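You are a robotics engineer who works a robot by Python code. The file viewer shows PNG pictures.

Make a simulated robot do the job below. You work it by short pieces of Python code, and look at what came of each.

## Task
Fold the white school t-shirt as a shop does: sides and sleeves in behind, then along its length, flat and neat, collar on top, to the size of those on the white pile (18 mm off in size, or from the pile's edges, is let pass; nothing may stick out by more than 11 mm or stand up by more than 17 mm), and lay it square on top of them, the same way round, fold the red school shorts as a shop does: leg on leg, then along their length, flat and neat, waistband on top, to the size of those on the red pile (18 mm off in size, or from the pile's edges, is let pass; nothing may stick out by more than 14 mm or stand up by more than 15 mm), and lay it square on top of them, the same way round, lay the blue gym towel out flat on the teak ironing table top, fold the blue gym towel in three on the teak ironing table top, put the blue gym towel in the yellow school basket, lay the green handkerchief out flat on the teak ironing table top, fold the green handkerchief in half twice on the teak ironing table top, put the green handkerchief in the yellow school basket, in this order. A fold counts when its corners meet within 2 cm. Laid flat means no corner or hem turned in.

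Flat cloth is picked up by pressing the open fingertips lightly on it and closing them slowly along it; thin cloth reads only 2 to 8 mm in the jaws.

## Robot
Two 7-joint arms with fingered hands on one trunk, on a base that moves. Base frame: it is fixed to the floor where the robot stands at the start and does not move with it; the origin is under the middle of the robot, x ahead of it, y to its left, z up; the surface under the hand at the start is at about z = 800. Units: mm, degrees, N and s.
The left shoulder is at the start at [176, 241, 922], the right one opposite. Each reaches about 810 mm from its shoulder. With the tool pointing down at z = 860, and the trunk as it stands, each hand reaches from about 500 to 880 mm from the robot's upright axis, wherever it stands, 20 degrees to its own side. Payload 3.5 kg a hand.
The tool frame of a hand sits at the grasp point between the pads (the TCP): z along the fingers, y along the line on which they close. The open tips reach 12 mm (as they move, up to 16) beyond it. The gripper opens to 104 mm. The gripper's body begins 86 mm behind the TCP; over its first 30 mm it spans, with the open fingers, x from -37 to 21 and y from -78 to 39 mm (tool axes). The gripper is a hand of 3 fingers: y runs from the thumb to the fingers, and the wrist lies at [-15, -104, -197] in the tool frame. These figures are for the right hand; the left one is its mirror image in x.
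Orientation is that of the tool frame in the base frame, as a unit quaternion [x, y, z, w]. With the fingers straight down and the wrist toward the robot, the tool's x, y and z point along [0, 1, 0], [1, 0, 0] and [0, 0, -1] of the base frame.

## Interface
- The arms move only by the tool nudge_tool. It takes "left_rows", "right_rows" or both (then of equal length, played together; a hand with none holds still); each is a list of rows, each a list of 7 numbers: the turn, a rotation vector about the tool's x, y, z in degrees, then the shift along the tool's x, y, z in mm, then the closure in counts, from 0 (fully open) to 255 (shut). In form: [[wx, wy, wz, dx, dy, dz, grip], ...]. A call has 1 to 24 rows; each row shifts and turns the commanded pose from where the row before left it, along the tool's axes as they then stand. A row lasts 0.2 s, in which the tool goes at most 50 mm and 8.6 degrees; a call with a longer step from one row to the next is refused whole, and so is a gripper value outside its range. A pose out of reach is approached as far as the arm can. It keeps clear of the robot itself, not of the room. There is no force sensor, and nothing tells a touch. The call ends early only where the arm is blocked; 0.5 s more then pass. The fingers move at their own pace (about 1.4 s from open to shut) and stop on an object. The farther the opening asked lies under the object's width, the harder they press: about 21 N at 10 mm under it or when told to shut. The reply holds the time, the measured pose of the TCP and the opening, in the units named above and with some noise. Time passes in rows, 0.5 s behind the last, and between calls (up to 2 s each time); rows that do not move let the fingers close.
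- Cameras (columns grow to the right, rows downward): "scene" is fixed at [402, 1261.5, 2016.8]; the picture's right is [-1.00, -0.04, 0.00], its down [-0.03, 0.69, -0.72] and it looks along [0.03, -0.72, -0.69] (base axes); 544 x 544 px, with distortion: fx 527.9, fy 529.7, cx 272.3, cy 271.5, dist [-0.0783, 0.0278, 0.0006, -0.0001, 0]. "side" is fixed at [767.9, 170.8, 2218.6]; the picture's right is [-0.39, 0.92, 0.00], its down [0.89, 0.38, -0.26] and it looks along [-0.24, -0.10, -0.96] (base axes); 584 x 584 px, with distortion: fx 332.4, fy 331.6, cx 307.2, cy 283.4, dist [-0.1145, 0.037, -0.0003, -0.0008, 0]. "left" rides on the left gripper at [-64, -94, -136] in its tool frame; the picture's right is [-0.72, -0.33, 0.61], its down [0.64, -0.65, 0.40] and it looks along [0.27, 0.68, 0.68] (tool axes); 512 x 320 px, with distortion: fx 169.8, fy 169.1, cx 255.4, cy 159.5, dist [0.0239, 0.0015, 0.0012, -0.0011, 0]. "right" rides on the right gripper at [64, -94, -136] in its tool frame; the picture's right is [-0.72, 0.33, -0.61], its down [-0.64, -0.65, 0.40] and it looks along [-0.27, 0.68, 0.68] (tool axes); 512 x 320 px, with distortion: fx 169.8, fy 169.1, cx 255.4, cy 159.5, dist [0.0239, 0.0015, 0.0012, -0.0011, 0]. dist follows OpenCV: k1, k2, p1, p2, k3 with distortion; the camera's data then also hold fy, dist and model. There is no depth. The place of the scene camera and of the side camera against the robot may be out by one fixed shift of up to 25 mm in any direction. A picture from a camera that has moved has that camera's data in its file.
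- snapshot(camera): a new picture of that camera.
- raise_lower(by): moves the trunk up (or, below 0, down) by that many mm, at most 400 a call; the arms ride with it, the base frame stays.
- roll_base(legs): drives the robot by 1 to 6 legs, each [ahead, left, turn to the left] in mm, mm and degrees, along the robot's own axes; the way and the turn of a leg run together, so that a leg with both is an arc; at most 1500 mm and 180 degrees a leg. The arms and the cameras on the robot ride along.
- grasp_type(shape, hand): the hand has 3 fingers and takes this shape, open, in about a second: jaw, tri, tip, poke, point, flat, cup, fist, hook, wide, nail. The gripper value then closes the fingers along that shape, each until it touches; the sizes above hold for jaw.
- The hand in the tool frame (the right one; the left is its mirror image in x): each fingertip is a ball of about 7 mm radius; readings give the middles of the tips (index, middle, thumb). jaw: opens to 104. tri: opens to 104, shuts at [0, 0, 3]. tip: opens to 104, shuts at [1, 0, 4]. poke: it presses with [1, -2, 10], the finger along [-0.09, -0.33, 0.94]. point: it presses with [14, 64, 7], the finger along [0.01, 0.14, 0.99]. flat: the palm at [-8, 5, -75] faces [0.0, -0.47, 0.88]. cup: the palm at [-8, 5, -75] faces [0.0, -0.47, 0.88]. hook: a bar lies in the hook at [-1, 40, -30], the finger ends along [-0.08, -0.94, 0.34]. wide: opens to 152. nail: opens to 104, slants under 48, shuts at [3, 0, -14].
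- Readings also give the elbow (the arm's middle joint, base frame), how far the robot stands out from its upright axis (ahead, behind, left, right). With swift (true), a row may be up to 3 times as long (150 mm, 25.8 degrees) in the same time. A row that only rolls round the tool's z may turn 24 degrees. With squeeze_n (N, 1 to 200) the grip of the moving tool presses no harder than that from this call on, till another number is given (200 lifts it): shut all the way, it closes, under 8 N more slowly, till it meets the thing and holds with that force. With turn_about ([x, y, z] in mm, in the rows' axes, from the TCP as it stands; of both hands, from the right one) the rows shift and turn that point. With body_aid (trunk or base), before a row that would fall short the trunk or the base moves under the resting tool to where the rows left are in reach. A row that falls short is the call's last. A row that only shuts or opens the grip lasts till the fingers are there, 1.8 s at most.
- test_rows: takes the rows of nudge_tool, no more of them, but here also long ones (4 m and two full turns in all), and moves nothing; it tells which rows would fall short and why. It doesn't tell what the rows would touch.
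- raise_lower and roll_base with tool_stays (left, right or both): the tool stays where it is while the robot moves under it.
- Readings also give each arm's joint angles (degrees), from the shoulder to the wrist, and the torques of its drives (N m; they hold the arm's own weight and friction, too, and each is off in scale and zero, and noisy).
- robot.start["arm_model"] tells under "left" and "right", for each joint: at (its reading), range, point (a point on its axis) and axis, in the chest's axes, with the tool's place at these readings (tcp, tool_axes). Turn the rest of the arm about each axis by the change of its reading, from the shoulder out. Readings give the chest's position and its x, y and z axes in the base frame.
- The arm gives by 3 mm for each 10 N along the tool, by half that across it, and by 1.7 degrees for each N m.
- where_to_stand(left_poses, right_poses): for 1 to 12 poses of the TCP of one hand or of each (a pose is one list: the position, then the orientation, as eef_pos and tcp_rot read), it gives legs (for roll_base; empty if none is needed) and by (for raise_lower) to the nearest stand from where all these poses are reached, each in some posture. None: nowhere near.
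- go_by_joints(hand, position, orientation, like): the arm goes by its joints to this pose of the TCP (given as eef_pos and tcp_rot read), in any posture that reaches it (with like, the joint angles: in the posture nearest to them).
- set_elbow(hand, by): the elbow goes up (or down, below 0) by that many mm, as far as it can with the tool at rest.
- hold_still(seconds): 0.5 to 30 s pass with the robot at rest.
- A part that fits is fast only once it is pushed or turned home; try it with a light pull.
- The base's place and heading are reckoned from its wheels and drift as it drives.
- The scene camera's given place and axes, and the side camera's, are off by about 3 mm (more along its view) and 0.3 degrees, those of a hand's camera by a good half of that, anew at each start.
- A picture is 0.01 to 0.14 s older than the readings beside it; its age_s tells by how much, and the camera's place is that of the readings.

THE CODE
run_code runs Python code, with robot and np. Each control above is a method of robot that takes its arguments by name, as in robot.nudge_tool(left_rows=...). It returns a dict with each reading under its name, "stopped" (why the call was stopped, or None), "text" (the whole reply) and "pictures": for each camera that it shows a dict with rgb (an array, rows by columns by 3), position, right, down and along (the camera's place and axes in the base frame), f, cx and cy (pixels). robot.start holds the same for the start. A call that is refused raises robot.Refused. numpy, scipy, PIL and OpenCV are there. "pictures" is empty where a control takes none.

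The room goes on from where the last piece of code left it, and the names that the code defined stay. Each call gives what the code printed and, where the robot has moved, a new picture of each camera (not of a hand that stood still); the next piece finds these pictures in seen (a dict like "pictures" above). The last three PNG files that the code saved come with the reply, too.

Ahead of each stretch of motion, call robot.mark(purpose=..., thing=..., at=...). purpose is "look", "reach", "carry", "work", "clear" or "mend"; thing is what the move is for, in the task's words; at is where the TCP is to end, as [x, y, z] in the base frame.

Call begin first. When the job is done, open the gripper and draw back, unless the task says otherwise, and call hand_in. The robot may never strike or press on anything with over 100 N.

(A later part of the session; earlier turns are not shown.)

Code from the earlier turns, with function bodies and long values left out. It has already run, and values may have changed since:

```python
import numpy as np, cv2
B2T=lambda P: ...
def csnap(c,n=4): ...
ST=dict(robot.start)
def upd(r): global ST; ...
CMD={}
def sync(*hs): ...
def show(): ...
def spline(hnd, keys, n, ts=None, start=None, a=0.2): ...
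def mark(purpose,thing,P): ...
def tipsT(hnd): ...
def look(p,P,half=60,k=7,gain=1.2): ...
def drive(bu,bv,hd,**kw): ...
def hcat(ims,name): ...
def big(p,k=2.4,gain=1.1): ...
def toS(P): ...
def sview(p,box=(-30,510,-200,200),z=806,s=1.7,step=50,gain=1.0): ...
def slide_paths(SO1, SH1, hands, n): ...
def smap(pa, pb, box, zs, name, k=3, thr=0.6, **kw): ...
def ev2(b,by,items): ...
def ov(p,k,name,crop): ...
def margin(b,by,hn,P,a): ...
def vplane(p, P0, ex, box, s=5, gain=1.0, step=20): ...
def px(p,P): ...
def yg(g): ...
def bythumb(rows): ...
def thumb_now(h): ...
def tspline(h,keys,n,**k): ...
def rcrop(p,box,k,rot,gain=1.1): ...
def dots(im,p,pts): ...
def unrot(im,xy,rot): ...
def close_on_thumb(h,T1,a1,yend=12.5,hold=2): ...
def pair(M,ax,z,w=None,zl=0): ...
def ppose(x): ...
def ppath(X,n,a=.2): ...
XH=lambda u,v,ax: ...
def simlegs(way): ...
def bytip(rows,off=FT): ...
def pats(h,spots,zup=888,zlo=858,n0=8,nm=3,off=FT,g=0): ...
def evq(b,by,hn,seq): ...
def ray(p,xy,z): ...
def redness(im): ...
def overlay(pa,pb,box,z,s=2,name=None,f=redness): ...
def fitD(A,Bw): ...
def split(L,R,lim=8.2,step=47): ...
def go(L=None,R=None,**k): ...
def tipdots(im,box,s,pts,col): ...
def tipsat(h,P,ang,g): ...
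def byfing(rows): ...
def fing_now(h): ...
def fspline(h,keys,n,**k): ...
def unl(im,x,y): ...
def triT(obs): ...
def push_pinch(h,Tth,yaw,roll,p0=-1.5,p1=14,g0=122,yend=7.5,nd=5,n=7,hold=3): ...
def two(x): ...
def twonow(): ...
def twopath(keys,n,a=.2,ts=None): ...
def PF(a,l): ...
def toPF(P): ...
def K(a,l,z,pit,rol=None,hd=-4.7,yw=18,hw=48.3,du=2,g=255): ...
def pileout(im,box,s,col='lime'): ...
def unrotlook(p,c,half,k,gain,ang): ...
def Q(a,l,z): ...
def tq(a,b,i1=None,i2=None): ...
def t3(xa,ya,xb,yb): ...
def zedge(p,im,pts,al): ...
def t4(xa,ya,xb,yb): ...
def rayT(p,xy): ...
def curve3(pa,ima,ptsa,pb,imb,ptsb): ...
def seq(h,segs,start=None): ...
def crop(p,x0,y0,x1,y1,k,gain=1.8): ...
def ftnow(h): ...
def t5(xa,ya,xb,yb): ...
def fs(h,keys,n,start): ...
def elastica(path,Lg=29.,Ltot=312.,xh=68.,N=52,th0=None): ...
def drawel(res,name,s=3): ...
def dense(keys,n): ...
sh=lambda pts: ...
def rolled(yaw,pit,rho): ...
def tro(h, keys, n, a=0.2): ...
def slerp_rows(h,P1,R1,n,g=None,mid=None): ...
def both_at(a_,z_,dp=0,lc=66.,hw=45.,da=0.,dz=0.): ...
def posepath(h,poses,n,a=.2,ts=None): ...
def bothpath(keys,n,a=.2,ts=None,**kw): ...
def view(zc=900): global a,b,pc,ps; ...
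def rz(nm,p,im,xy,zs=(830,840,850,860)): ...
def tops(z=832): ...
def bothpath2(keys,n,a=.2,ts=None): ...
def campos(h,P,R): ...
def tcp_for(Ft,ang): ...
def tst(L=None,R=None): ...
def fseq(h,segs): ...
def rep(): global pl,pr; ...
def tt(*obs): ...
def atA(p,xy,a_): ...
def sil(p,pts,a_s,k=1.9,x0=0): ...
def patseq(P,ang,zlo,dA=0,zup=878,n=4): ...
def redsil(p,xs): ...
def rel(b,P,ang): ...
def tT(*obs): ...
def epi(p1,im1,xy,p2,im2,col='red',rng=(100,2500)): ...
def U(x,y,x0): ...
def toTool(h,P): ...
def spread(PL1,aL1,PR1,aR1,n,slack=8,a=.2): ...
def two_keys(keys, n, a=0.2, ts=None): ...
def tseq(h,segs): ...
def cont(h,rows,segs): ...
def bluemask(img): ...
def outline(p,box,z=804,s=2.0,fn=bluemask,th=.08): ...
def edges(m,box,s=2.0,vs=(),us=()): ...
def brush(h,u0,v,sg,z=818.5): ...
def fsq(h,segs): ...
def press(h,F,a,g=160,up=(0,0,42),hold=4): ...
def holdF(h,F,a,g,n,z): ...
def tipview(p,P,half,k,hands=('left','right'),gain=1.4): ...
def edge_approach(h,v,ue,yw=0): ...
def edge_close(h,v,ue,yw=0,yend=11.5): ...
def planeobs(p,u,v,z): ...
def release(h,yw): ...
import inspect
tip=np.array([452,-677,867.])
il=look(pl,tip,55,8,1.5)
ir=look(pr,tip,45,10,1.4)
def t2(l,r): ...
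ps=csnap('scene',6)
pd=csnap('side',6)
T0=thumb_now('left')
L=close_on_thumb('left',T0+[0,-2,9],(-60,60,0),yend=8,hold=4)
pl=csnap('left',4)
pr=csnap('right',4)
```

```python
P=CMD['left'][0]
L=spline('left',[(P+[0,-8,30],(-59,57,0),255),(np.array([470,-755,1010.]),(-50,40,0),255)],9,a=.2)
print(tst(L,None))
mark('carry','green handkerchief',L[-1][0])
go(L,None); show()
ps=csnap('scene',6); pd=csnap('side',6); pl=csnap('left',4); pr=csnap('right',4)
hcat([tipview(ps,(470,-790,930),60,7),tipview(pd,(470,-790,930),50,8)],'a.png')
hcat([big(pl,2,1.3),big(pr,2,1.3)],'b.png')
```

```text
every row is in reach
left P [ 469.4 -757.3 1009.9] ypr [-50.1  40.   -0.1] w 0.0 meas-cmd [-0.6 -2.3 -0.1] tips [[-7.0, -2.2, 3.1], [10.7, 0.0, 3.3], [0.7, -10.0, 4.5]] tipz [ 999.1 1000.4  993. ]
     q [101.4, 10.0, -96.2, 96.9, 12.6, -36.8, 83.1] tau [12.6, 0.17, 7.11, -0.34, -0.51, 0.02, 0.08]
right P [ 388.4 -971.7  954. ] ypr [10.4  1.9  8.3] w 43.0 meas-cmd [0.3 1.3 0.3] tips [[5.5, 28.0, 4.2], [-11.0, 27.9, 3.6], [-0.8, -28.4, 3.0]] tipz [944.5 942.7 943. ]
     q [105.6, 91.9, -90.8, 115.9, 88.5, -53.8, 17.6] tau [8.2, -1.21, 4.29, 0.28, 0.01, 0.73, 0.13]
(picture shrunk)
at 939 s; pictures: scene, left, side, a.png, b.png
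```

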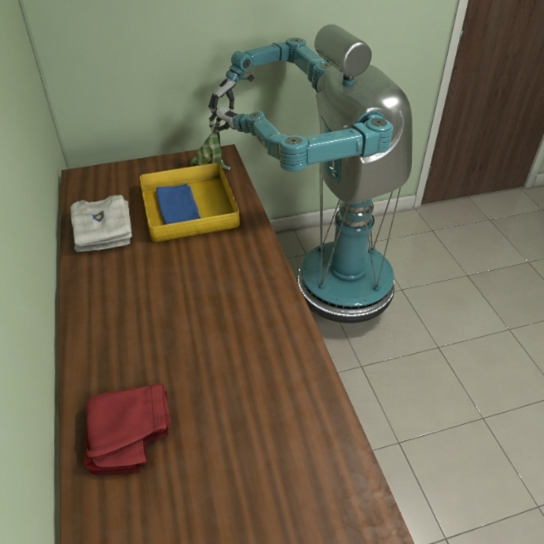

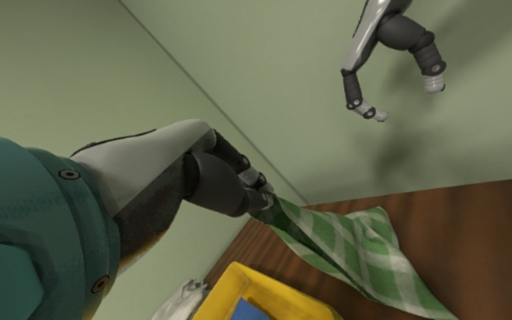

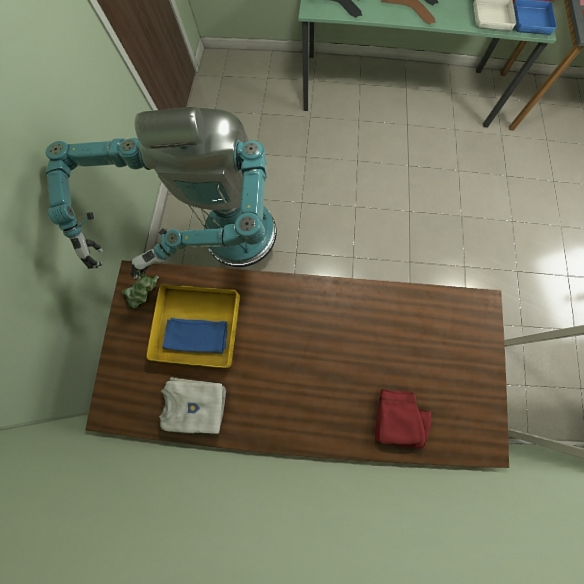

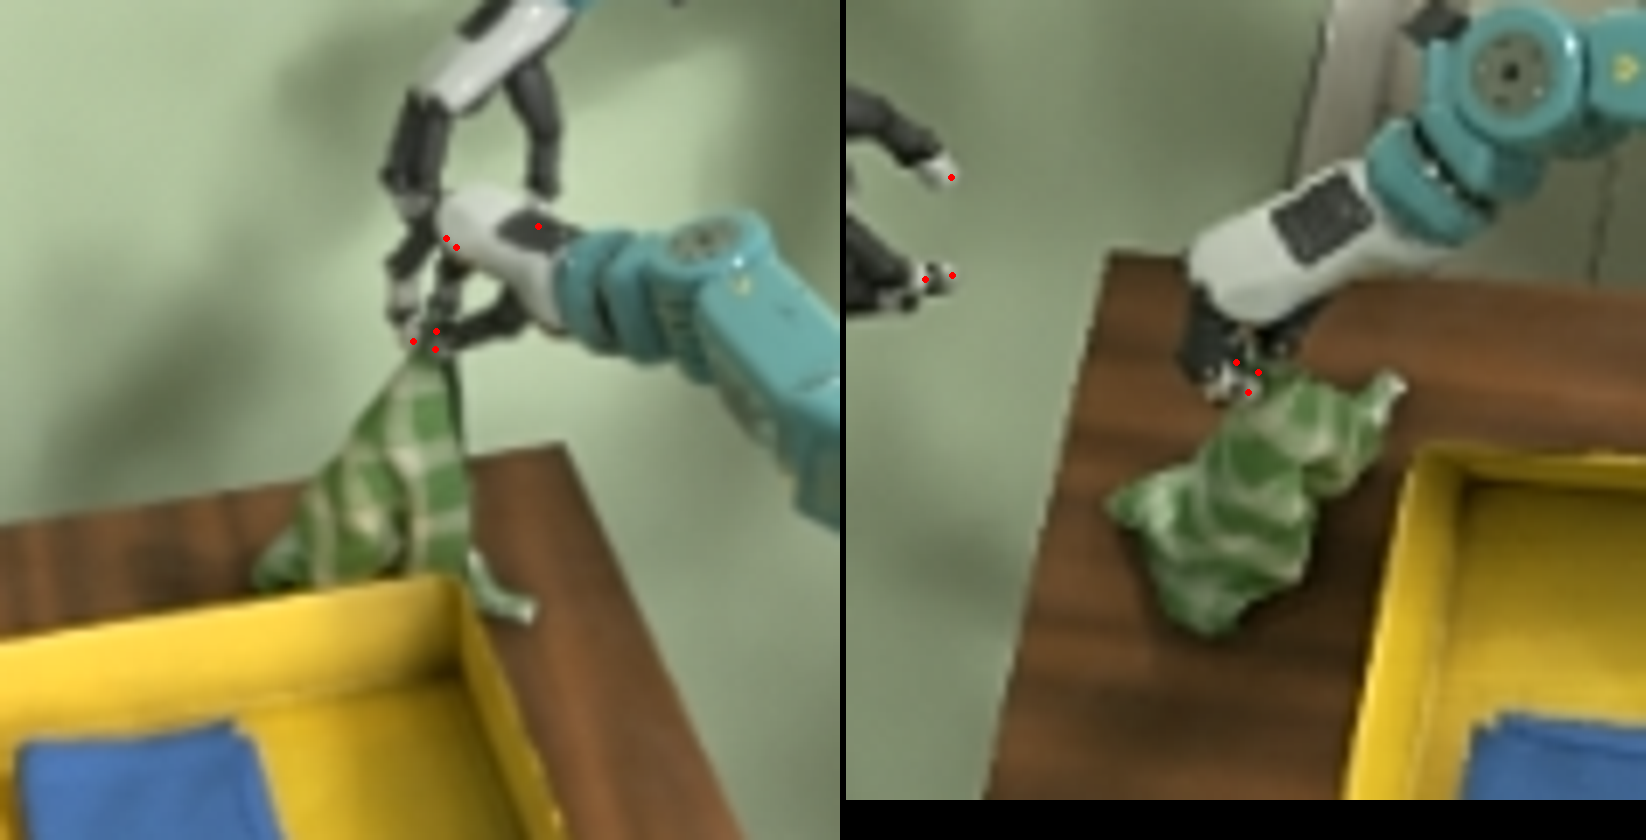

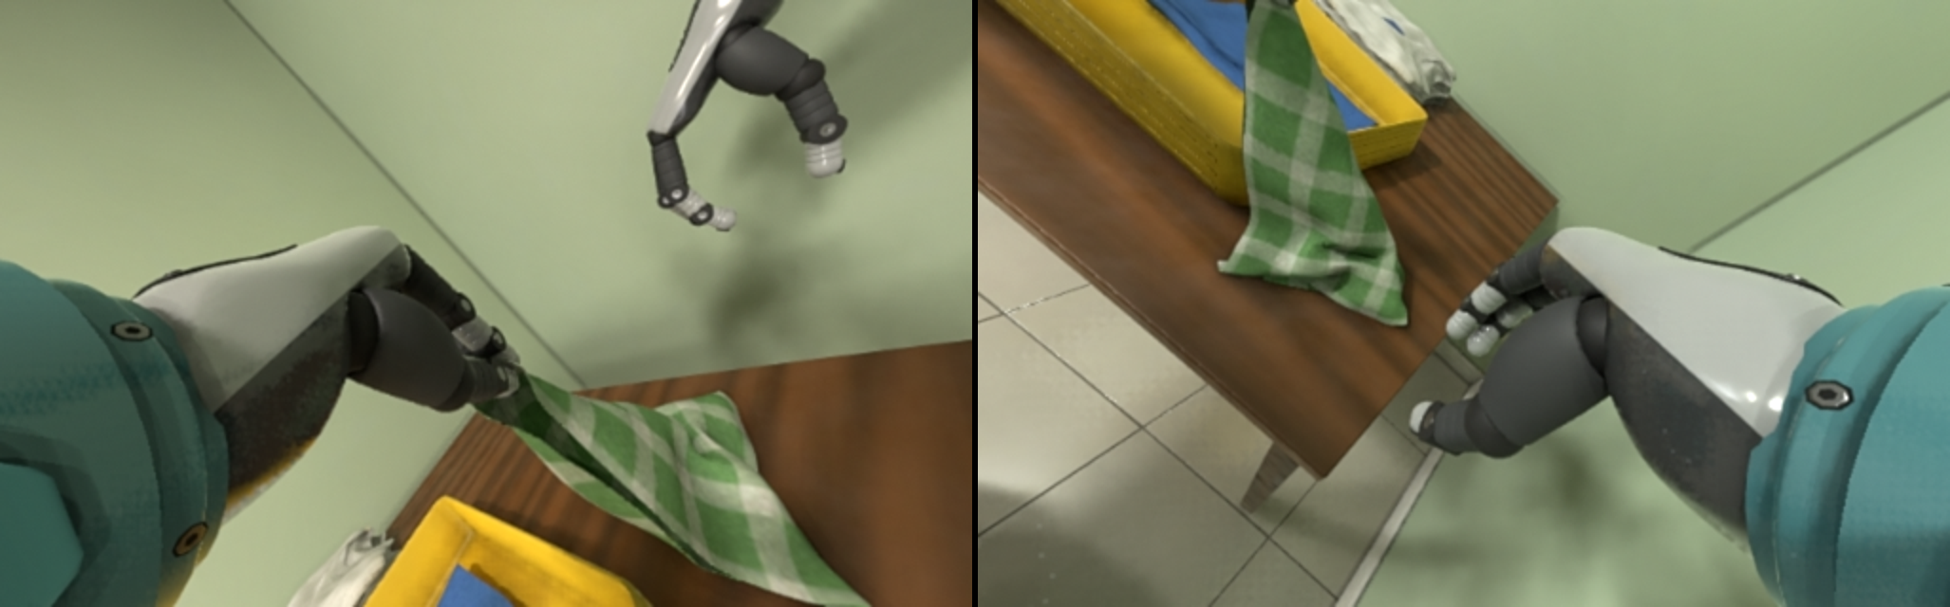

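```python
P=CMD['left'][0]
mark('carry','green handkerchief',P+[0,0,180])
r=upd(robot.raise_lower(by=180)); print(r.get('stopped')); sync(); show(); print(ST['trunk travel left (down, up)'], B2T(np.array(ST['left_elbow'])),B2T(np.array(ST['right_elbow'])))
ps=csnap('scene',4); pd=csnap('side',4); pl=csnap('left',4); pr=csnap('right',4)
hcat([tipview(ps,(470,-790,1020),70,6),tipview(pd,(470,-790,1020),60,7)],'a.png')
hcat([big(pl,2,1.3),big(pr,2,1.3)],'b.png')
```

```text
None
left P [ 468.3 -757.1 1190.2] ypr [-50.1  40.   -0.1] w 0.0 meas-cmd [0. 0. 0.] tips [[-7.0, -2.2, 3.1], [10.7, 0.0, 3.3], [0.7, -10.0, 4.5]] tipz [1179.4 1180.7 1173.3]
     q [70.5, 4.2, -66.3, 84.5, 28.4, -37.1, 34.6] tau [12.83, -2.12, 6.28, 2.87, -0.35, 0.7, 0.15]
right P [ 387.6 -973.1 1132.6] ypr [10.2  1.8  8.4] w 43.0 meas-cmd [0. 0. 0.] tips [[5.5, 28.0, 4.2], [-11.0, 27.9, 3.6], [-0.8, -28.4, 3.0]] tipz [1123.1 1121.3 1121.6]
     q [60.3, 81.1, -50.4, 105.4, 85.8, -58.4, 15.3] tau [11.48, 5.18, 4.43, 1.15, 0.0, 0.65, 0.19]
[-404.0, 350.0] [ 206.98061467 -341.21769466 1202.2       ] [  -40.55929624 -1105.96086888  1289.6       ]
(picture shrunk)
at 942 s; pictures: scene, right, left, side, a.png, b.png
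```

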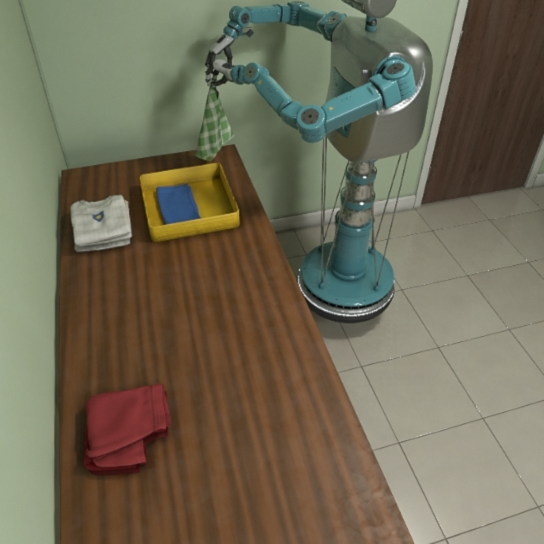

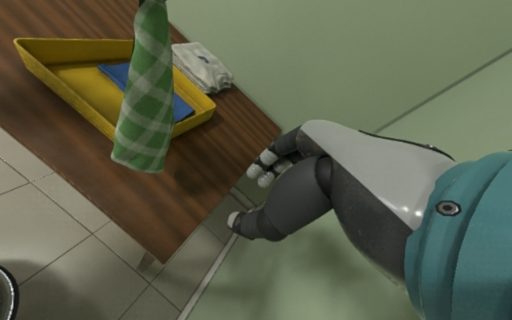

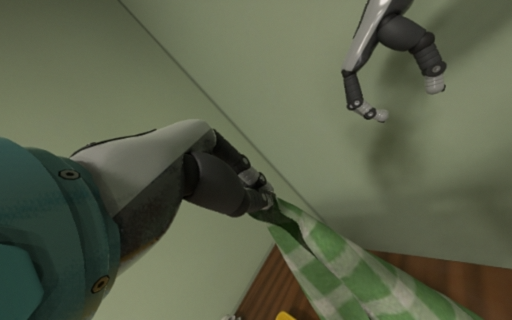

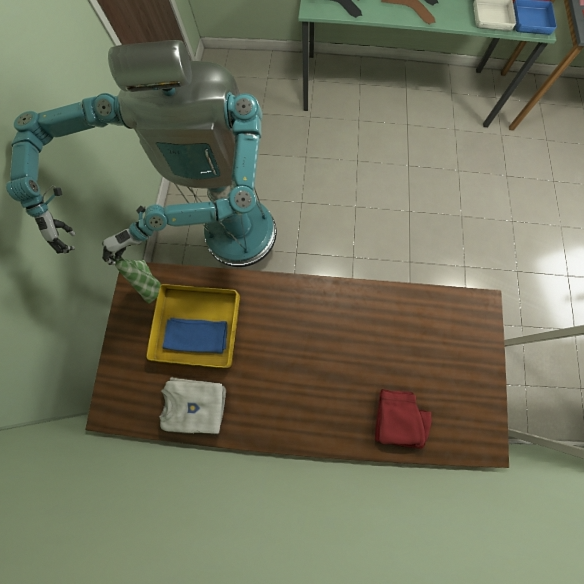

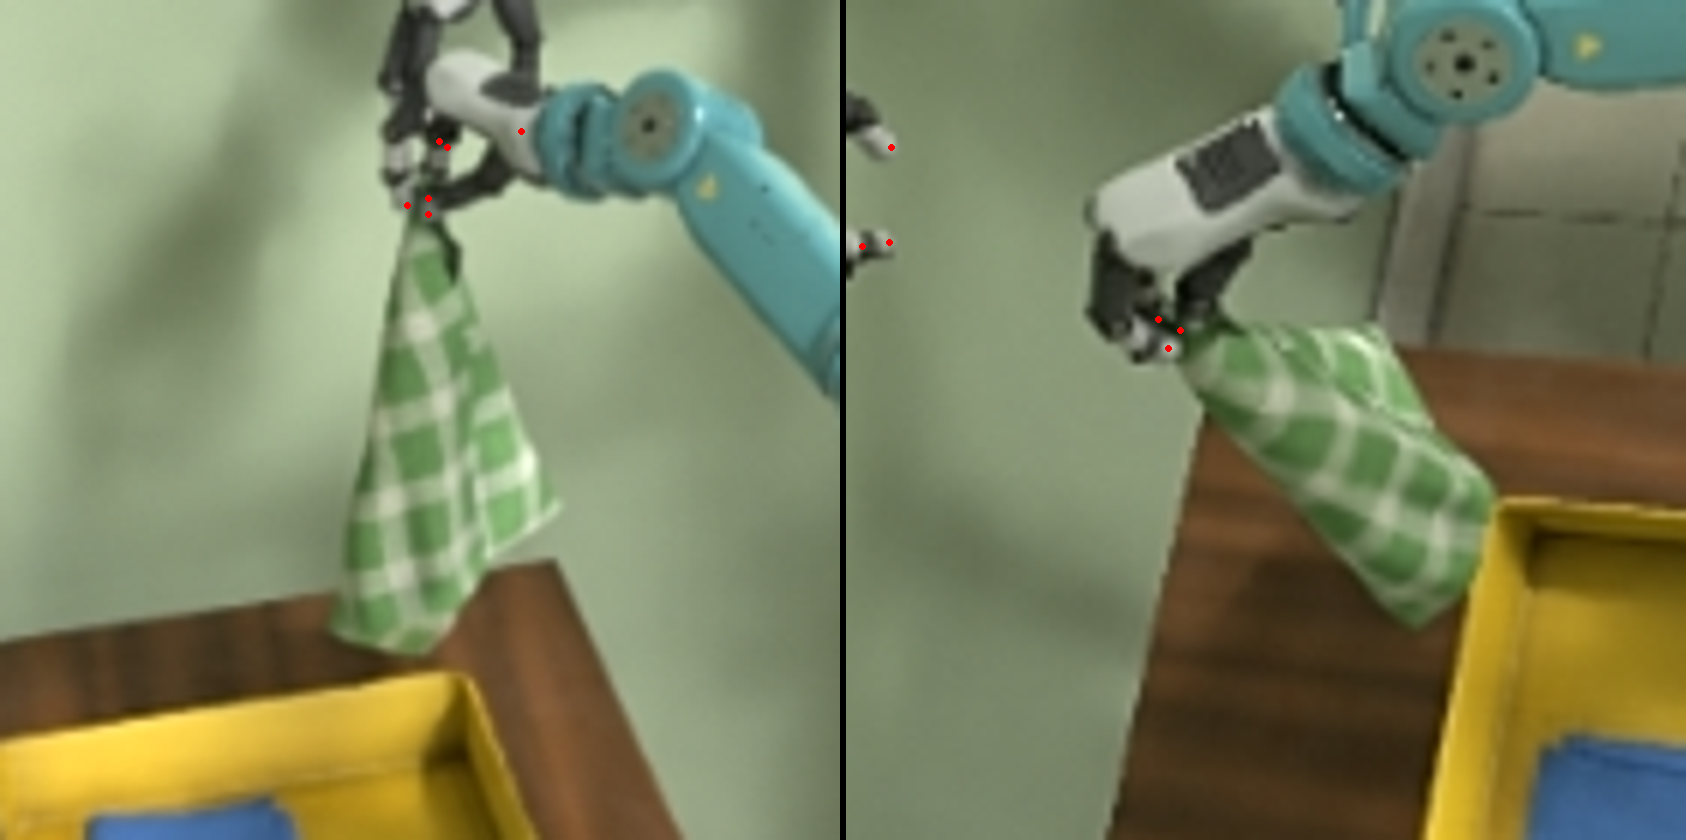

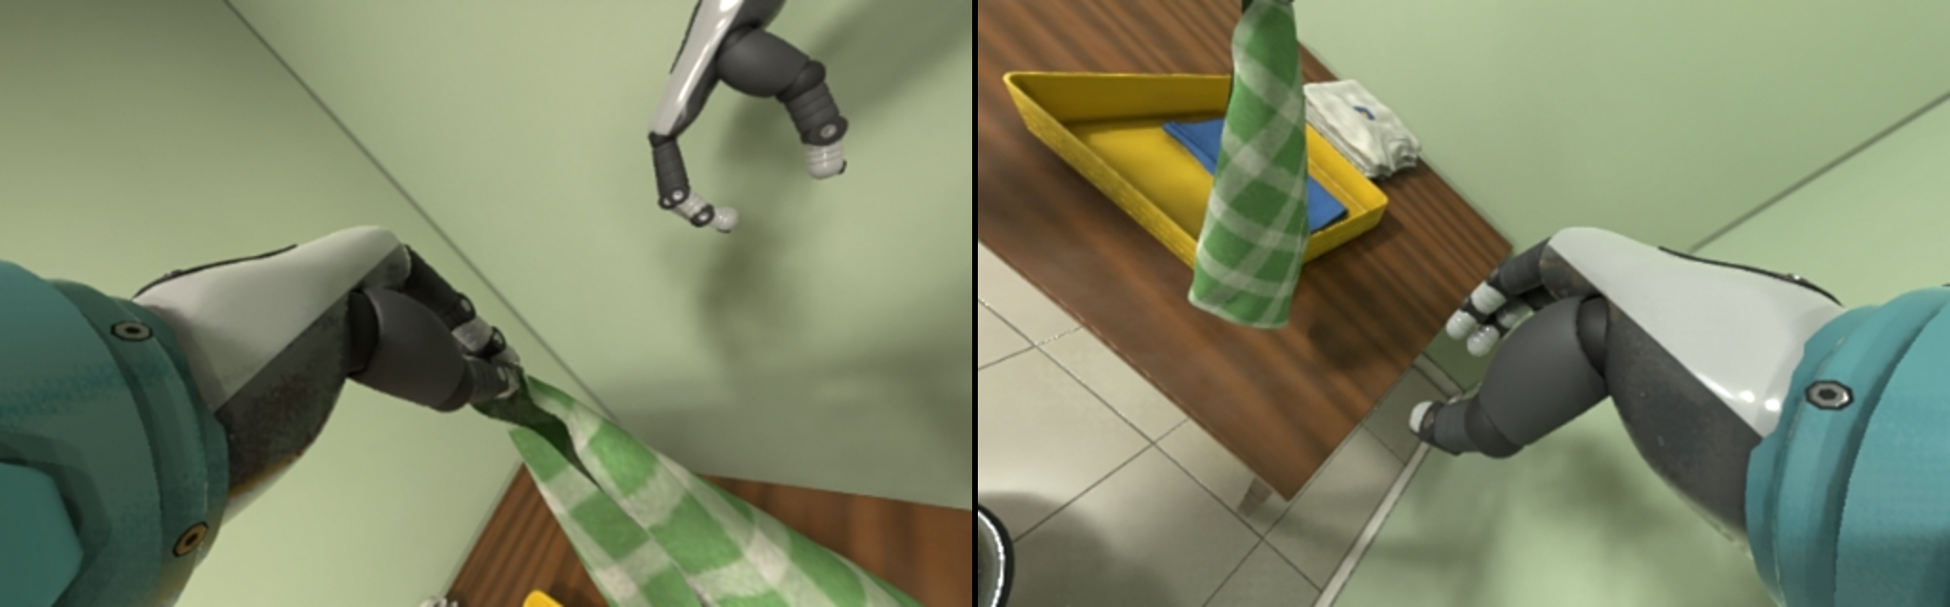

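```python
ps=csnap('scene',8); pd=csnap('side',8); pr=csnap('right',4)
i1=look(ps,(470,-760,1010),45,10,1.4); i2=look(pd,(470,-760,1020),32,14,1.5); i3=look(pr,(470,-760,1020),75,6,1.4)
hcat([i1,i2],'a.png'); hcat([i3,look(pl,(440,-770,1080),110,4,1.4)],'b.png')
```

```text
at 944 s; pictures: a.png, b.png
```

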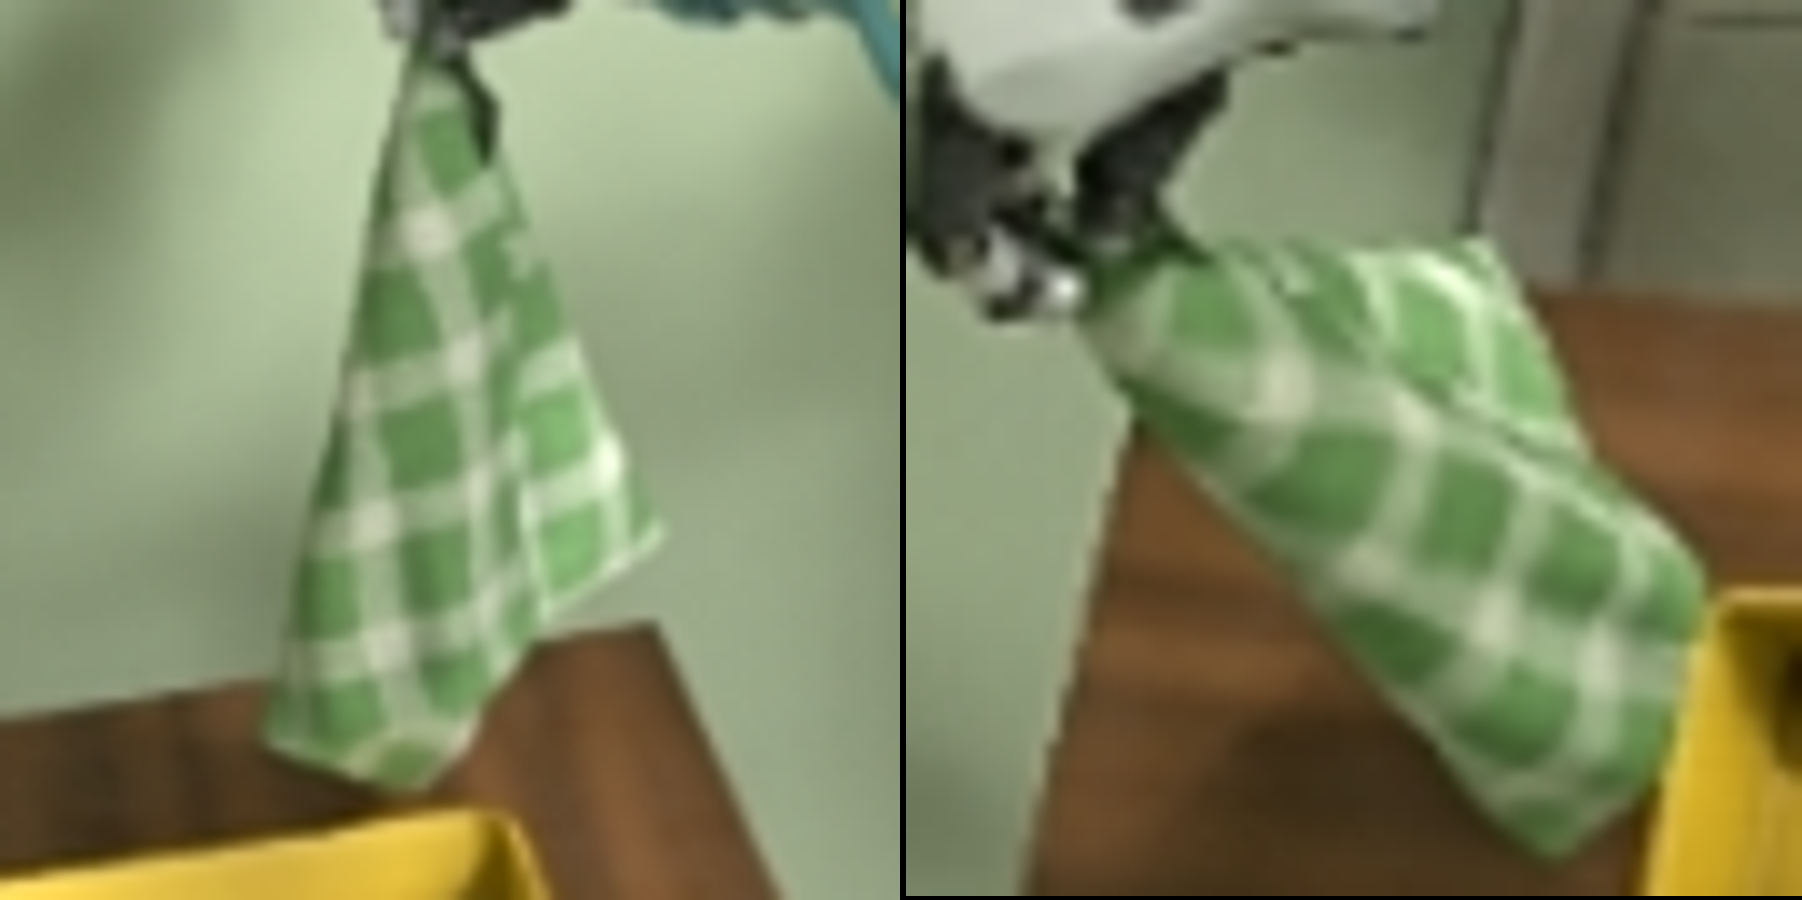

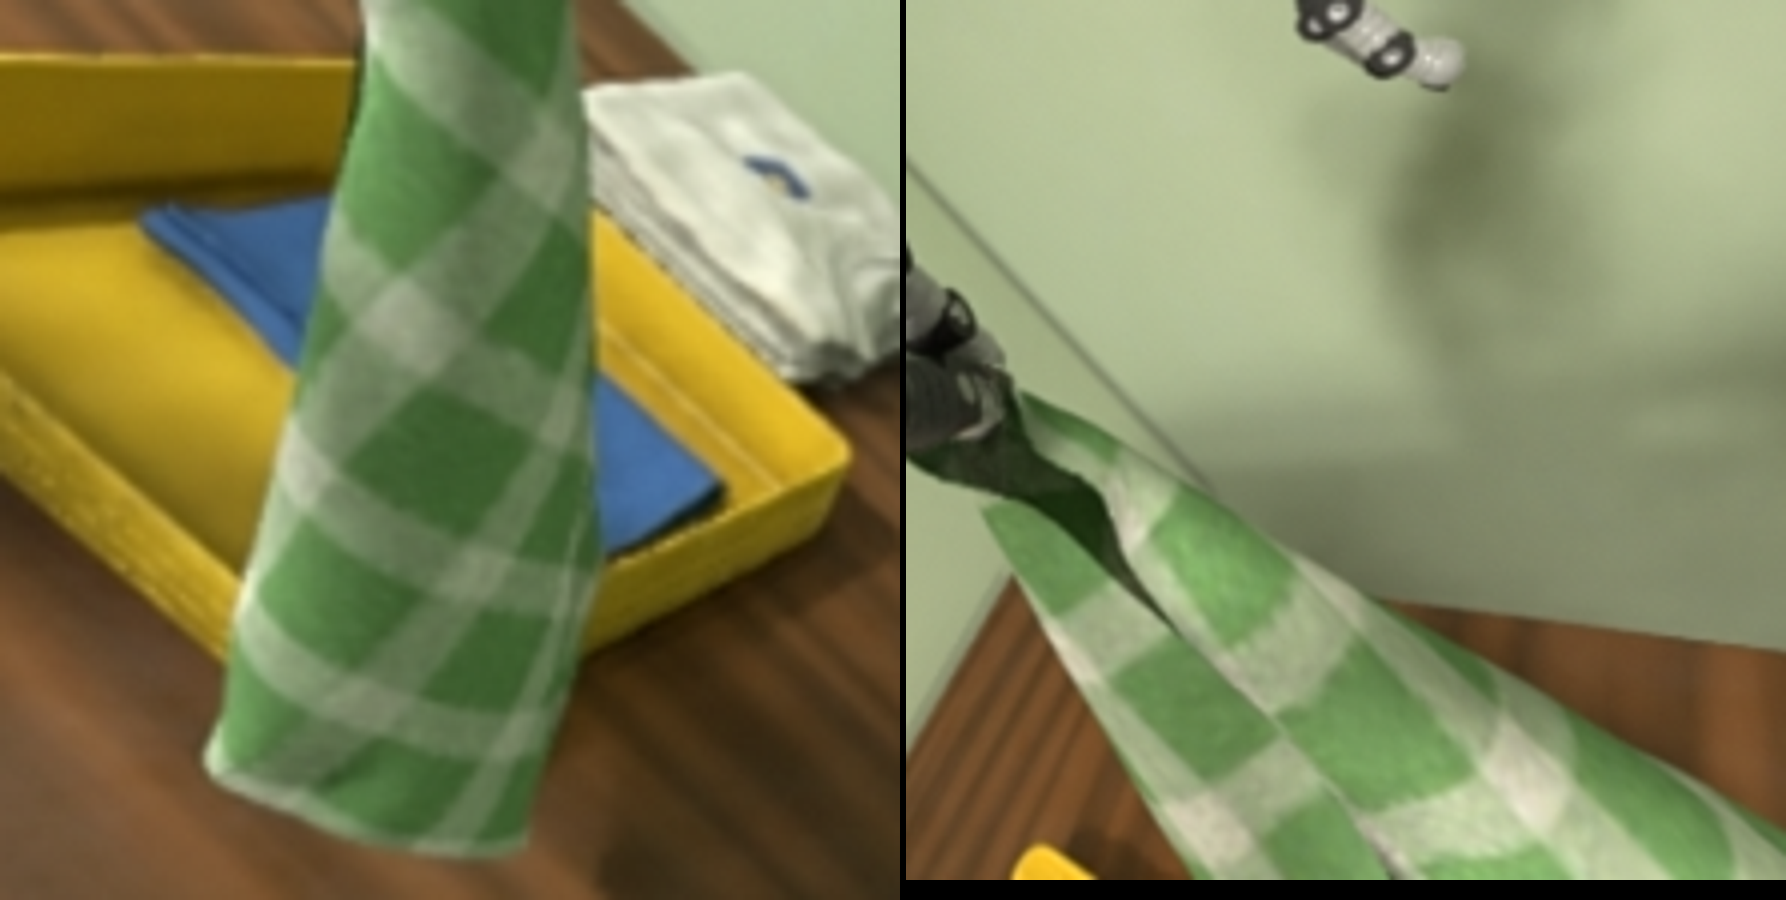

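```python
G=np.array(B2T(np.array(ST['left_eef_pos'])))
def pr3(n,*o):
    P,res=tT(*o); print(n,P,res,'dist',round(np.linalg.norm(np.array(P)-G)))
pr3('near bulge',(ps,i1,662,535),(pd,i2,1490-906,243),(pr,i3,208,762))
pr3('hem end',(ps,i1,543,612),(pd,i2,1600-906,470))
pr3('far',(ps,i1,265,740),(pd,i2,1555-906,860))
pr3('far',(ps,i1,265,740),(pd,i2,1555-906,860),(pr,i3,522,845))
pr3('low',(ps,i1,425,790),(pd,i2,1700-906,600))
pr3('low',(ps,i1,425,790),(pd,i2,1660-906,770))
for a,b in [((428,235),(1285,385)),((462,360),(1415,420)),((485,490),(1530,490)),((372,525),(1495,620)),((388,650),(1600,660)),((355,395),(1365,570))]:
    pr3('cross',(ps,i1,*a),(pd,i2,b[0]-906,b[1]))
```

```text
near bulge [386.0, -777.1, 954.6] [1.8, 1.5, 0.6] dist 238
hem end [449.5, -726.1, 957.7] [2.4, 2.4] dist 238
far [559.2, -739.2, 912.0] [0.1, 0.1] dist 312
far [526.5, -803.7, 832.2] [41.6, 27.2, 43.4] dist 375
low [487.4, -717.6, 894.9] [13.5, 13.5] dist 307
low [511.8, -726.4, 884.8] [12.6, 12.6] dist 321
cross [479.3, -730.2, 1119.2] [1.1, 1.1] dist 99
cross [472.5, -719.9, 1072.5] [0.3, 0.3] dist 137
cross [472.3, -711.8, 1021.3] [3.4, 3.4] dist 185
cross [511.3, -720.0, 1009.6] [0.8, 0.8] dist 207
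cross [509.8, -713.3, 959.2] [1.3, 1.3] dist 253
cross [511.3, -733.5, 1057.1] [0.9, 0.9] dist 164
at 944 s; pictures: none, as the robot has not moved
```

```python
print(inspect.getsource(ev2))
pr3('C2?',(ps,i1,425,790),(pr,i3,522,845))
am=robot.start['arm_model']
print({h:[j['range'] for j in am[h]['joints']] if 'joints' in am[h] else am[h].keys() for h in am} if isinstance(am,dict) else am)
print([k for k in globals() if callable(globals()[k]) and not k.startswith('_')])
```

```text
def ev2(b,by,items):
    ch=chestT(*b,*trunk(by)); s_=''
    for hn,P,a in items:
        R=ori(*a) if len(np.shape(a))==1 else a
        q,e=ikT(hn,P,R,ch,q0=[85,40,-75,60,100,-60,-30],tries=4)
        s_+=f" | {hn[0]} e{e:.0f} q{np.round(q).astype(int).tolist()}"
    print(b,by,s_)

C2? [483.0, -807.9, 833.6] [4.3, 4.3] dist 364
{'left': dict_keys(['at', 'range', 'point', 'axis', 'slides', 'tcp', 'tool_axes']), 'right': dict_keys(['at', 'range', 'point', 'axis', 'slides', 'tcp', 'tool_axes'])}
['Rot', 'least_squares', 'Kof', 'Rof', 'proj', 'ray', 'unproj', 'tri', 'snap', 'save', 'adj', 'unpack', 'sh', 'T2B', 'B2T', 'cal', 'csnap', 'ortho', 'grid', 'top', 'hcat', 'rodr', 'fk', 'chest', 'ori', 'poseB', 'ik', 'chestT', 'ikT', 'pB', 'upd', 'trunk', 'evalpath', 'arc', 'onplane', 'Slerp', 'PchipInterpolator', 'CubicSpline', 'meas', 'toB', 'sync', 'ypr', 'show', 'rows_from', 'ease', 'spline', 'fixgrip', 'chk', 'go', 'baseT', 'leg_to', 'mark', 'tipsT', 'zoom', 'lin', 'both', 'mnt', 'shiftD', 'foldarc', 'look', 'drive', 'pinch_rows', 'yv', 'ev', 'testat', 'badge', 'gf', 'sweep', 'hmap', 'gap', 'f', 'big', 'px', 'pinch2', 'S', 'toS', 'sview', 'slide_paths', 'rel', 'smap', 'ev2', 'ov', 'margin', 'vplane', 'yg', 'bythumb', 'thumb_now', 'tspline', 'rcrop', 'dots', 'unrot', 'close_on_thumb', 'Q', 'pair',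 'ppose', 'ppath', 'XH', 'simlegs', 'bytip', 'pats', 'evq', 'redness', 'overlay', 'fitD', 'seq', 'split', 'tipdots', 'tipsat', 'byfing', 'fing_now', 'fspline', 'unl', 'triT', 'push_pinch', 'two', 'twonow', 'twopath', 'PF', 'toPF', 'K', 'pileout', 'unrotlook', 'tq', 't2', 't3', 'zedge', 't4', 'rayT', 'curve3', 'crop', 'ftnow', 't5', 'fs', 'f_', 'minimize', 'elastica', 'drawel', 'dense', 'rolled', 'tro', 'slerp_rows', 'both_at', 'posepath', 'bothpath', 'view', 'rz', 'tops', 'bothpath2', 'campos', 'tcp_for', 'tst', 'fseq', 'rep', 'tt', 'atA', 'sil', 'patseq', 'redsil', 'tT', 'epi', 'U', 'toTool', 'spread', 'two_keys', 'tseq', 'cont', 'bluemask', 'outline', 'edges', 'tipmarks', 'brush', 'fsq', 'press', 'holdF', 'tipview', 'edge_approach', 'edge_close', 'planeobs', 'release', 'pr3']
at 944 s; pictures: none, as the robot has not moved
```

```python
print(am['left']['range'],am['right']['range'])
b=(0,-90,0)
for name,yl,yr,PL in [('A',-110,45,(480,-70,1350)),('A2',-130,40,(480,-70,1350)),('A3',-110,60,(480,-70,1420)),('B',70,-95,(520,-20,1350)),('B2',90,-90,(520,0,1350)),('B3',60,-100,(520,0,1420))]:
    PL=np.array(PL,float); PR=PL+[0,0,-215]
    for pl_,rl_ in ((35,0),(10,0),(10,-35 if yl>0 else 25)):
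        print(name,pl_,rl_,end=' '); ev2(b,380,[('left',PL,(yl,pl_,rl_))])
    for rr in (125,145,170):
        print(name,rr,end=' '); ev2(b,380,[('right',PR,(yr,0,rr))])
```

```text
[[-66.0, 170.0], [-23.0, 147.0], [-147.0, 147.0], [2.0, 144.0], [-164.0, 164.0], [-115.0, 115.0], [-172.0, 172.0]] [[-66.0, 170.0], [-23.0, 147.0], [-147.0, 147.0], [2.0, 144.0], [-164.0, 164.0], [-115.0, 115.0], [-172.0, 172.0]]
A 35 0 (0, -90, 0) 380  | l e0 q[94, 13, -57, 42, 138, -93, -65]
A 10 0 (0, -90, 0) 380  | l e0 q[107, 4, -66, 32, 125, -103, -64]
A 10 25 (0, -90, 0) 380  | l e0 q[100, 23, -63, 73, 119, -78, -64]
A 125 (0, -90, 0) 380  | r e0 q[58, -6, -48, 4, 161, -96, -7]
A 145 (0, -90, 0) 380  | r e0 q[51, -10, -36, 7, 162, -96, 1]
A 170 (0, -90, 0) 380  | r e0 q[60, -5, -133, 36, -83, -99, -9]
A2 35 0 (0, -90, 0) 380  | l e29 q[103, 1, -82, 15, 162, -113, -84]
A2 10 0 (0, -90, 0) 380  | l e23 q[114, -4, -105, 15, 162, -113, -90]
A2 10 25 (0, -90, 0) 380  | l e0 q[101, 13, -61, 51, 126, -96, -87]
A2 125 (0, -90, 0) 380  | r e0 q[46, 6, -48, 38, 162, -76, -4]
A2 145 (0, -90, 0) 380  | r e0 q[39, -3, -35, 33, 162, -80, 2]
A2 170 (0, -90, 0) 380  | r e0 q[61, -6, -135, 39, -78, -100, -15]
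A3 35 0 (0, -90, 0) 380  | l e1 q[111, 2, -78, 11, 159, -105, -71]
A3 10 0 (0, -90, 0) 380  | l e17 q[119, -8, -60, 4, 118, -113, -72]
A3 10 25 (0, -90, 0) 380  | l e0 q[109, 17, -61, 58, 121, -86, -65]
A3 125 (0, -90, 0) 380  | r e7 q[64, -5, -52, 11, 162, -100, 8]
A3 145 (0, -90, 0) 380  | r e0 q[51, -3, -40, 28, 162, -90, 20]
A3 170 (0, -90, 0) 380  | r e0 q[70, 4, -125, 54, -97, -94, -3]
B 35 0 (0, -90, 0) 380  | l e14 q[130, -21, -131, 51, 90, -113, 109]
B 10 0 (0, -90, 0) 380  | l e0 q[127, -18, -126, 33, 101, -113, 100]
B 10 -35 (0, -90, 0) 380  | l e0 q[123, 6, -97, 84, 70, -113, 150]
B 125 (0, -90, 0) 380  | r e48 q[49, -21, -90, 42, 121, 111, 26]
B 145 (0, -90, 0) 380  | r e76 q[48, -21, -90, 34, 109, 111, 38]
B 170 (0, -90, 0) 380  | r e119 q[46, -21, -82, 25, 90, 113, 50]
B2 35 0 (0, -90, 0) 380  | l e53 q[132, -21, -143, 49, 105, -113, 116]
B2 10 0 (0, -90, 0) 380  | l e26 q[130, -21, -145, 32, 121, -113, 112]
B2 10 -35 (0, -90, 0) 380  | l e0 q[131, -5, -115, 67, 89, -113, 158]
B2 125 (0, -90, 0) 380  | r e50 q[51, -21, -95, 43, 125, 110, 28]
B2 145 (0, -90, 0) 380  | r e79 q[44, -21, -81, 34, 98, 105, 38]
B2 170 (0, -90, 0) 380  | r e122 q[48, -21, -90, 27, 97, 112, 52]
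B3 35 0 (0, -90, 0) 380  | l e0 q[135, -14, -121, 53, 79, -113, 98]
B3 10 0 (0, -90, 0) 380  | l e0 q[132, -13, -114, 33, 89, -113, 86]
B3 10 -35 (0, -90, 0) 380  | l e0 q[125, 13, -87, 85, 65, -112, 133]
B3 125 (0, -90, 0) 380  | r e57 q[54, -21, -87, 50, 117, 113, 13]
B3 145 (0, -90, 0) 380  | r e78 q[58, -21, -100, 39, 120, 113, 26]
B3 170 (0, -90, 0) 380  | r e111 q[52, -21, -82, 29, 87, 113, 38]
at 944 s; pictures: none, as the robot has not moved
```

```python
b=(0,-130,0)
for P,a in [((650,-220,1175),(-45,40,0)),((580,-150,1050),(-45,40,0)),((480,-50,920),(-45,45,0)),((403,27,835),(-45,52,0))]:
    ev2(b,380,[('left',P,a)])
L=spline('left',[(np.array([500,-735,1250.]),(-48,40,0),255),(np.array([565,-669,1262.]),(-45,40,0),255)],9,a=.25)
print(tst(L,None))
```

```text
(0, -130, 0) 380  | l e0 q[78, 10, -78, 62, 56, -17, 19]
(0, -130, 0) 380  | l e0 q[50, 23, -62, 84, 37, -18, 17]
(0, -130, 0) 380  | l e0 q[35, 42, -76, 90, 71, 16, -20]
(0, -130, 0) 380  | l e0 q[27, 45, -87, 73, 51, 48, -2]
every row is in reach
at 944 s; pictures: scene, side
```

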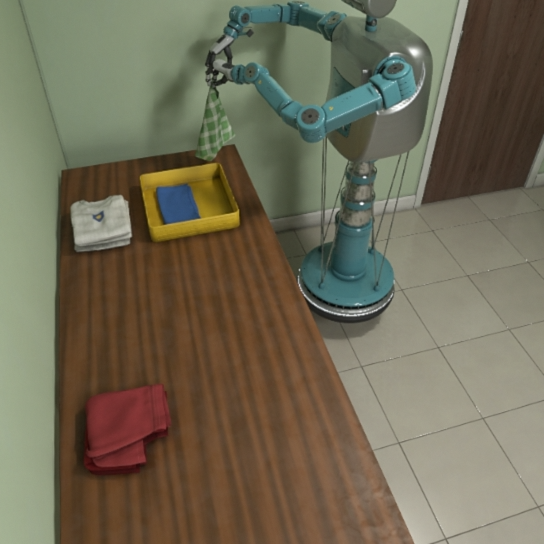

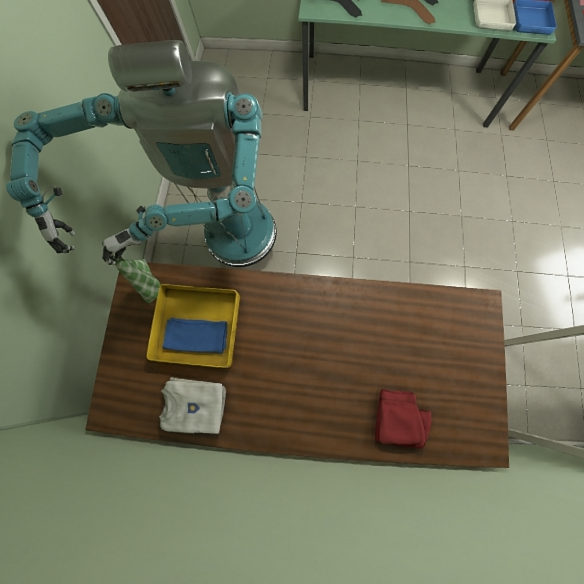

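```python
mark('carry','green handkerchief',(650,-220,1262))
go(L,None)
drive(0,-130,0); show()
ps=csnap('scene',6); pd=csnap('side',6)
Pm=CMD['left'][0]-[0,0,170]
hcat([tipview(ps,Pm,70,6),tipview(pd,Pm,60,7)],'a.png')
```

```text
base [  -6.6 -123.    -0.5] t 949.1
left P [ 648.3 -222.  1264.9] ypr [-45.1  39.9   0.1] w 0.0 meas-cmd [0. 0. 0.] tips [[-7.0, -2.2, 3.1], [10.7, 0.0, 3.3], [0.7, -10.0, 4.5]] tipz [1254.1 1255.4 1248. ]
     q [83.0, 10.0, -63.6, 70.5, 53.1, -33.6, 17.5] tau [14.26, -0.18, 6.21, 1.79, -0.26, 0.78, 0.13]
right P [ 472.2 -524.9 1133.5] ypr [9.9 1.7 8.4] w 43.0 meas-cmd [0. 0. 0.] tips [[5.5, 28.0, 4.2], [-11.0, 27.9, 3.6], [-0.8, -28.4, 3.0]] tipz [1124.  1122.1 1122.6]
     q [60.5, 81.1, -50.4, 105.4, 85.7, -58.6, 15.4] tau [10.22, 5.0, 4.34, 0.64, 0.04, 0.93, 0.09]
at 949 s; pictures: scene, right, left, side, a.png
```

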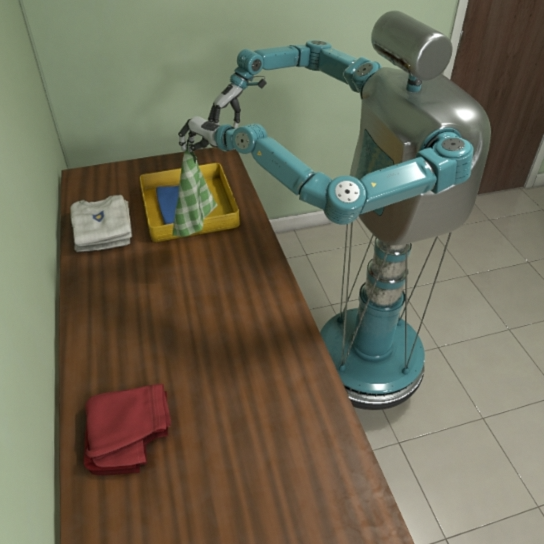

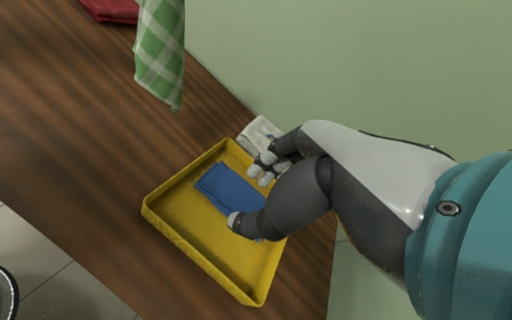

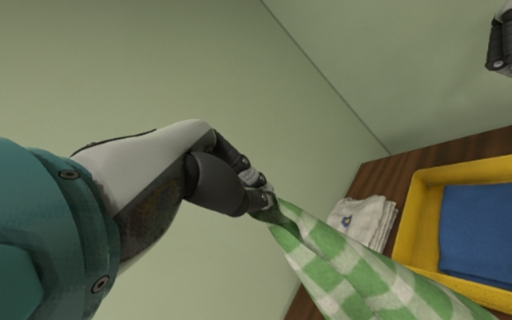

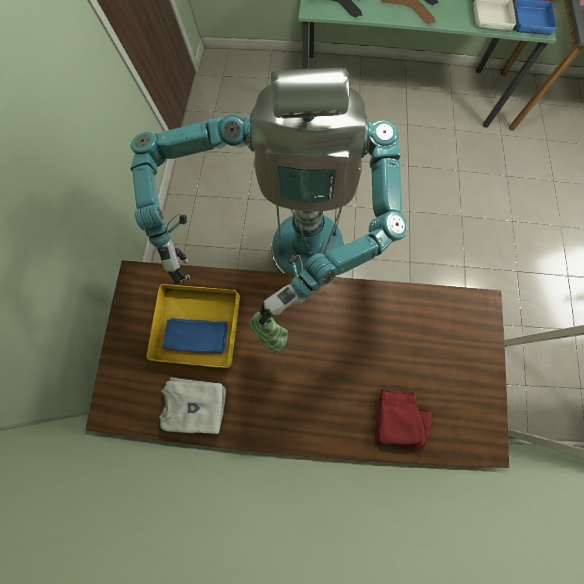

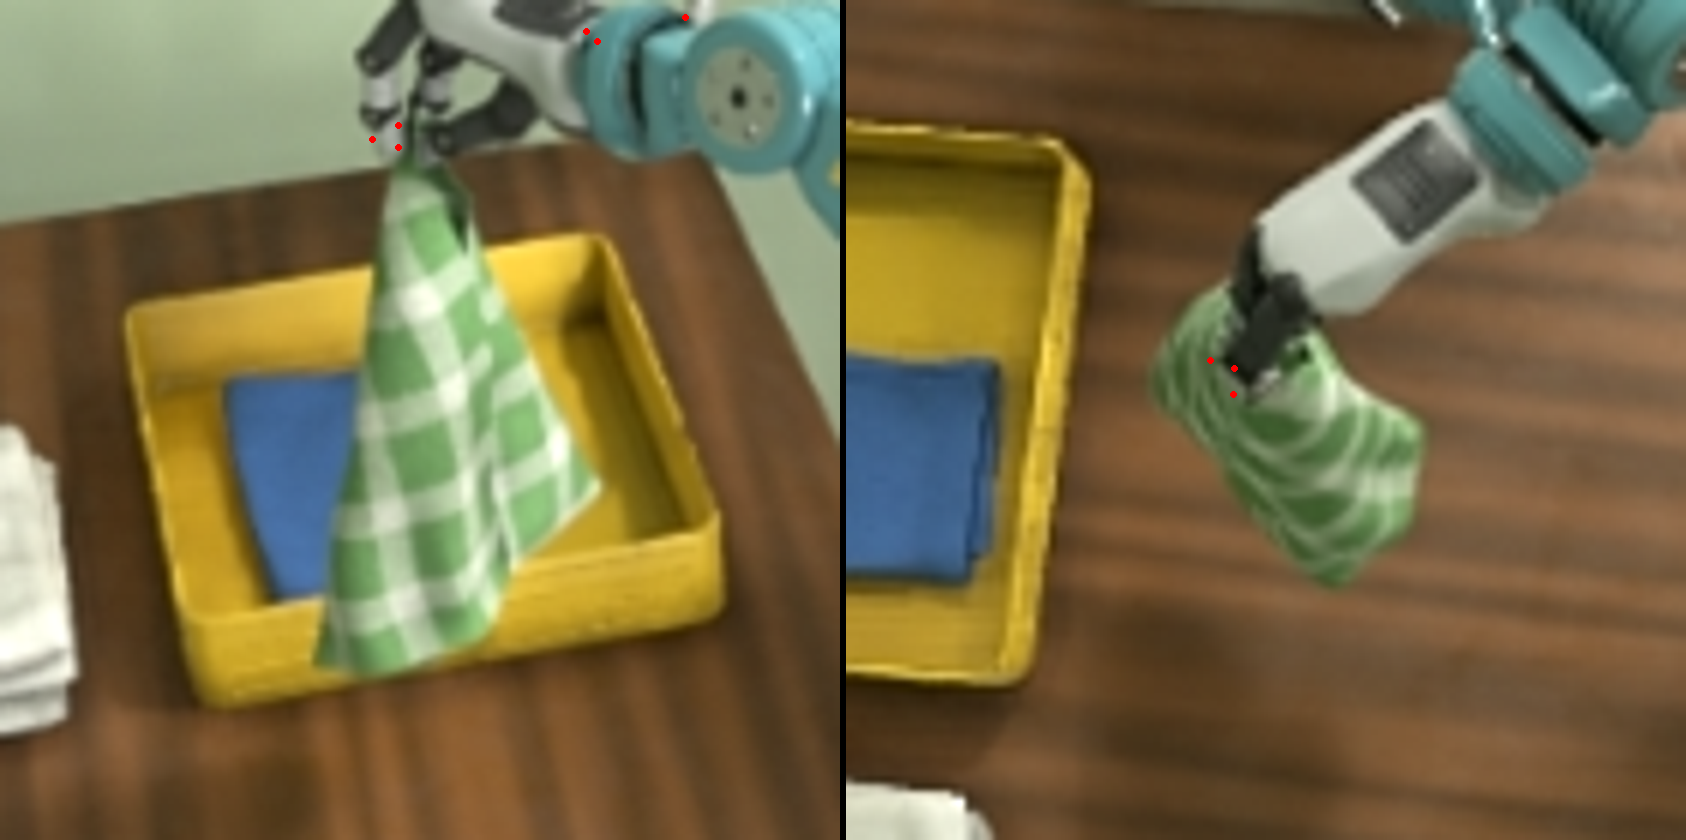

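```python
L=spline('left',[(np.array([652,-226,1160.]),(-45,40,0),255),(np.array([575,-148,1050.]),(-45,42,0),255)],18,a=.2)
R=spline('right',[(np.array([420,-370,960.]),(35,20,15),160)],18,a=.25)
print(tst(L,R))
mark('work','green handkerchief',L[-1][0])
go(L,R); show()
ps=csnap('scene',6); pd=csnap('side',6); pl=csnap('left',4); pr=csnap('right',4)
Pm=np.array([600,-180,900.])
hcat([tipview(ps,Pm,75,6),tipview(pd,Pm,60,7)],'a.png'); hcat([big(pl,2,1.3),big(pr,2,1.3)],'b.png')
```

```text
every row is in reach
left P [ 576.  -148.  1050.5] ypr [-44.9  41.7  -0.1] w 0.0 meas-cmd [ 1.  -0.   0.5] tips [[-7.0, -2.2, 3.1], [10.7, 0.0, 3.3], [0.7, -10.0, 4.5]] tipz [1039.7 1041.  1033.5]
     q [46.5, 24.3, -57.2, 90.6, 29.1, -19.4, 19.2] tau [11.15, 0.44, 5.48, 3.69, -0.04, 0.84, 0.07]
right P [ 418.6 -368.8  961.5] ypr [34.9 20.  15. ] w 39.7 meas-cmd [-1.4  1.2  1.5] tips [[5.7, 25.7, 3.9], [-11.1, 26.8, 4.1], [-0.2, -26.4, 2.6]] tipz [960.9 956.8 943.4]
     q [35.8, 73.6, -65.7, 112.0, 85.3, -9.6, -6.5] tau [9.92, 6.45, 3.56, 2.95, 0.01, 0.89, 0.18]
(picture shrunk)
at 956 s; pictures: scene, right, left, side, a.png, b.png
```

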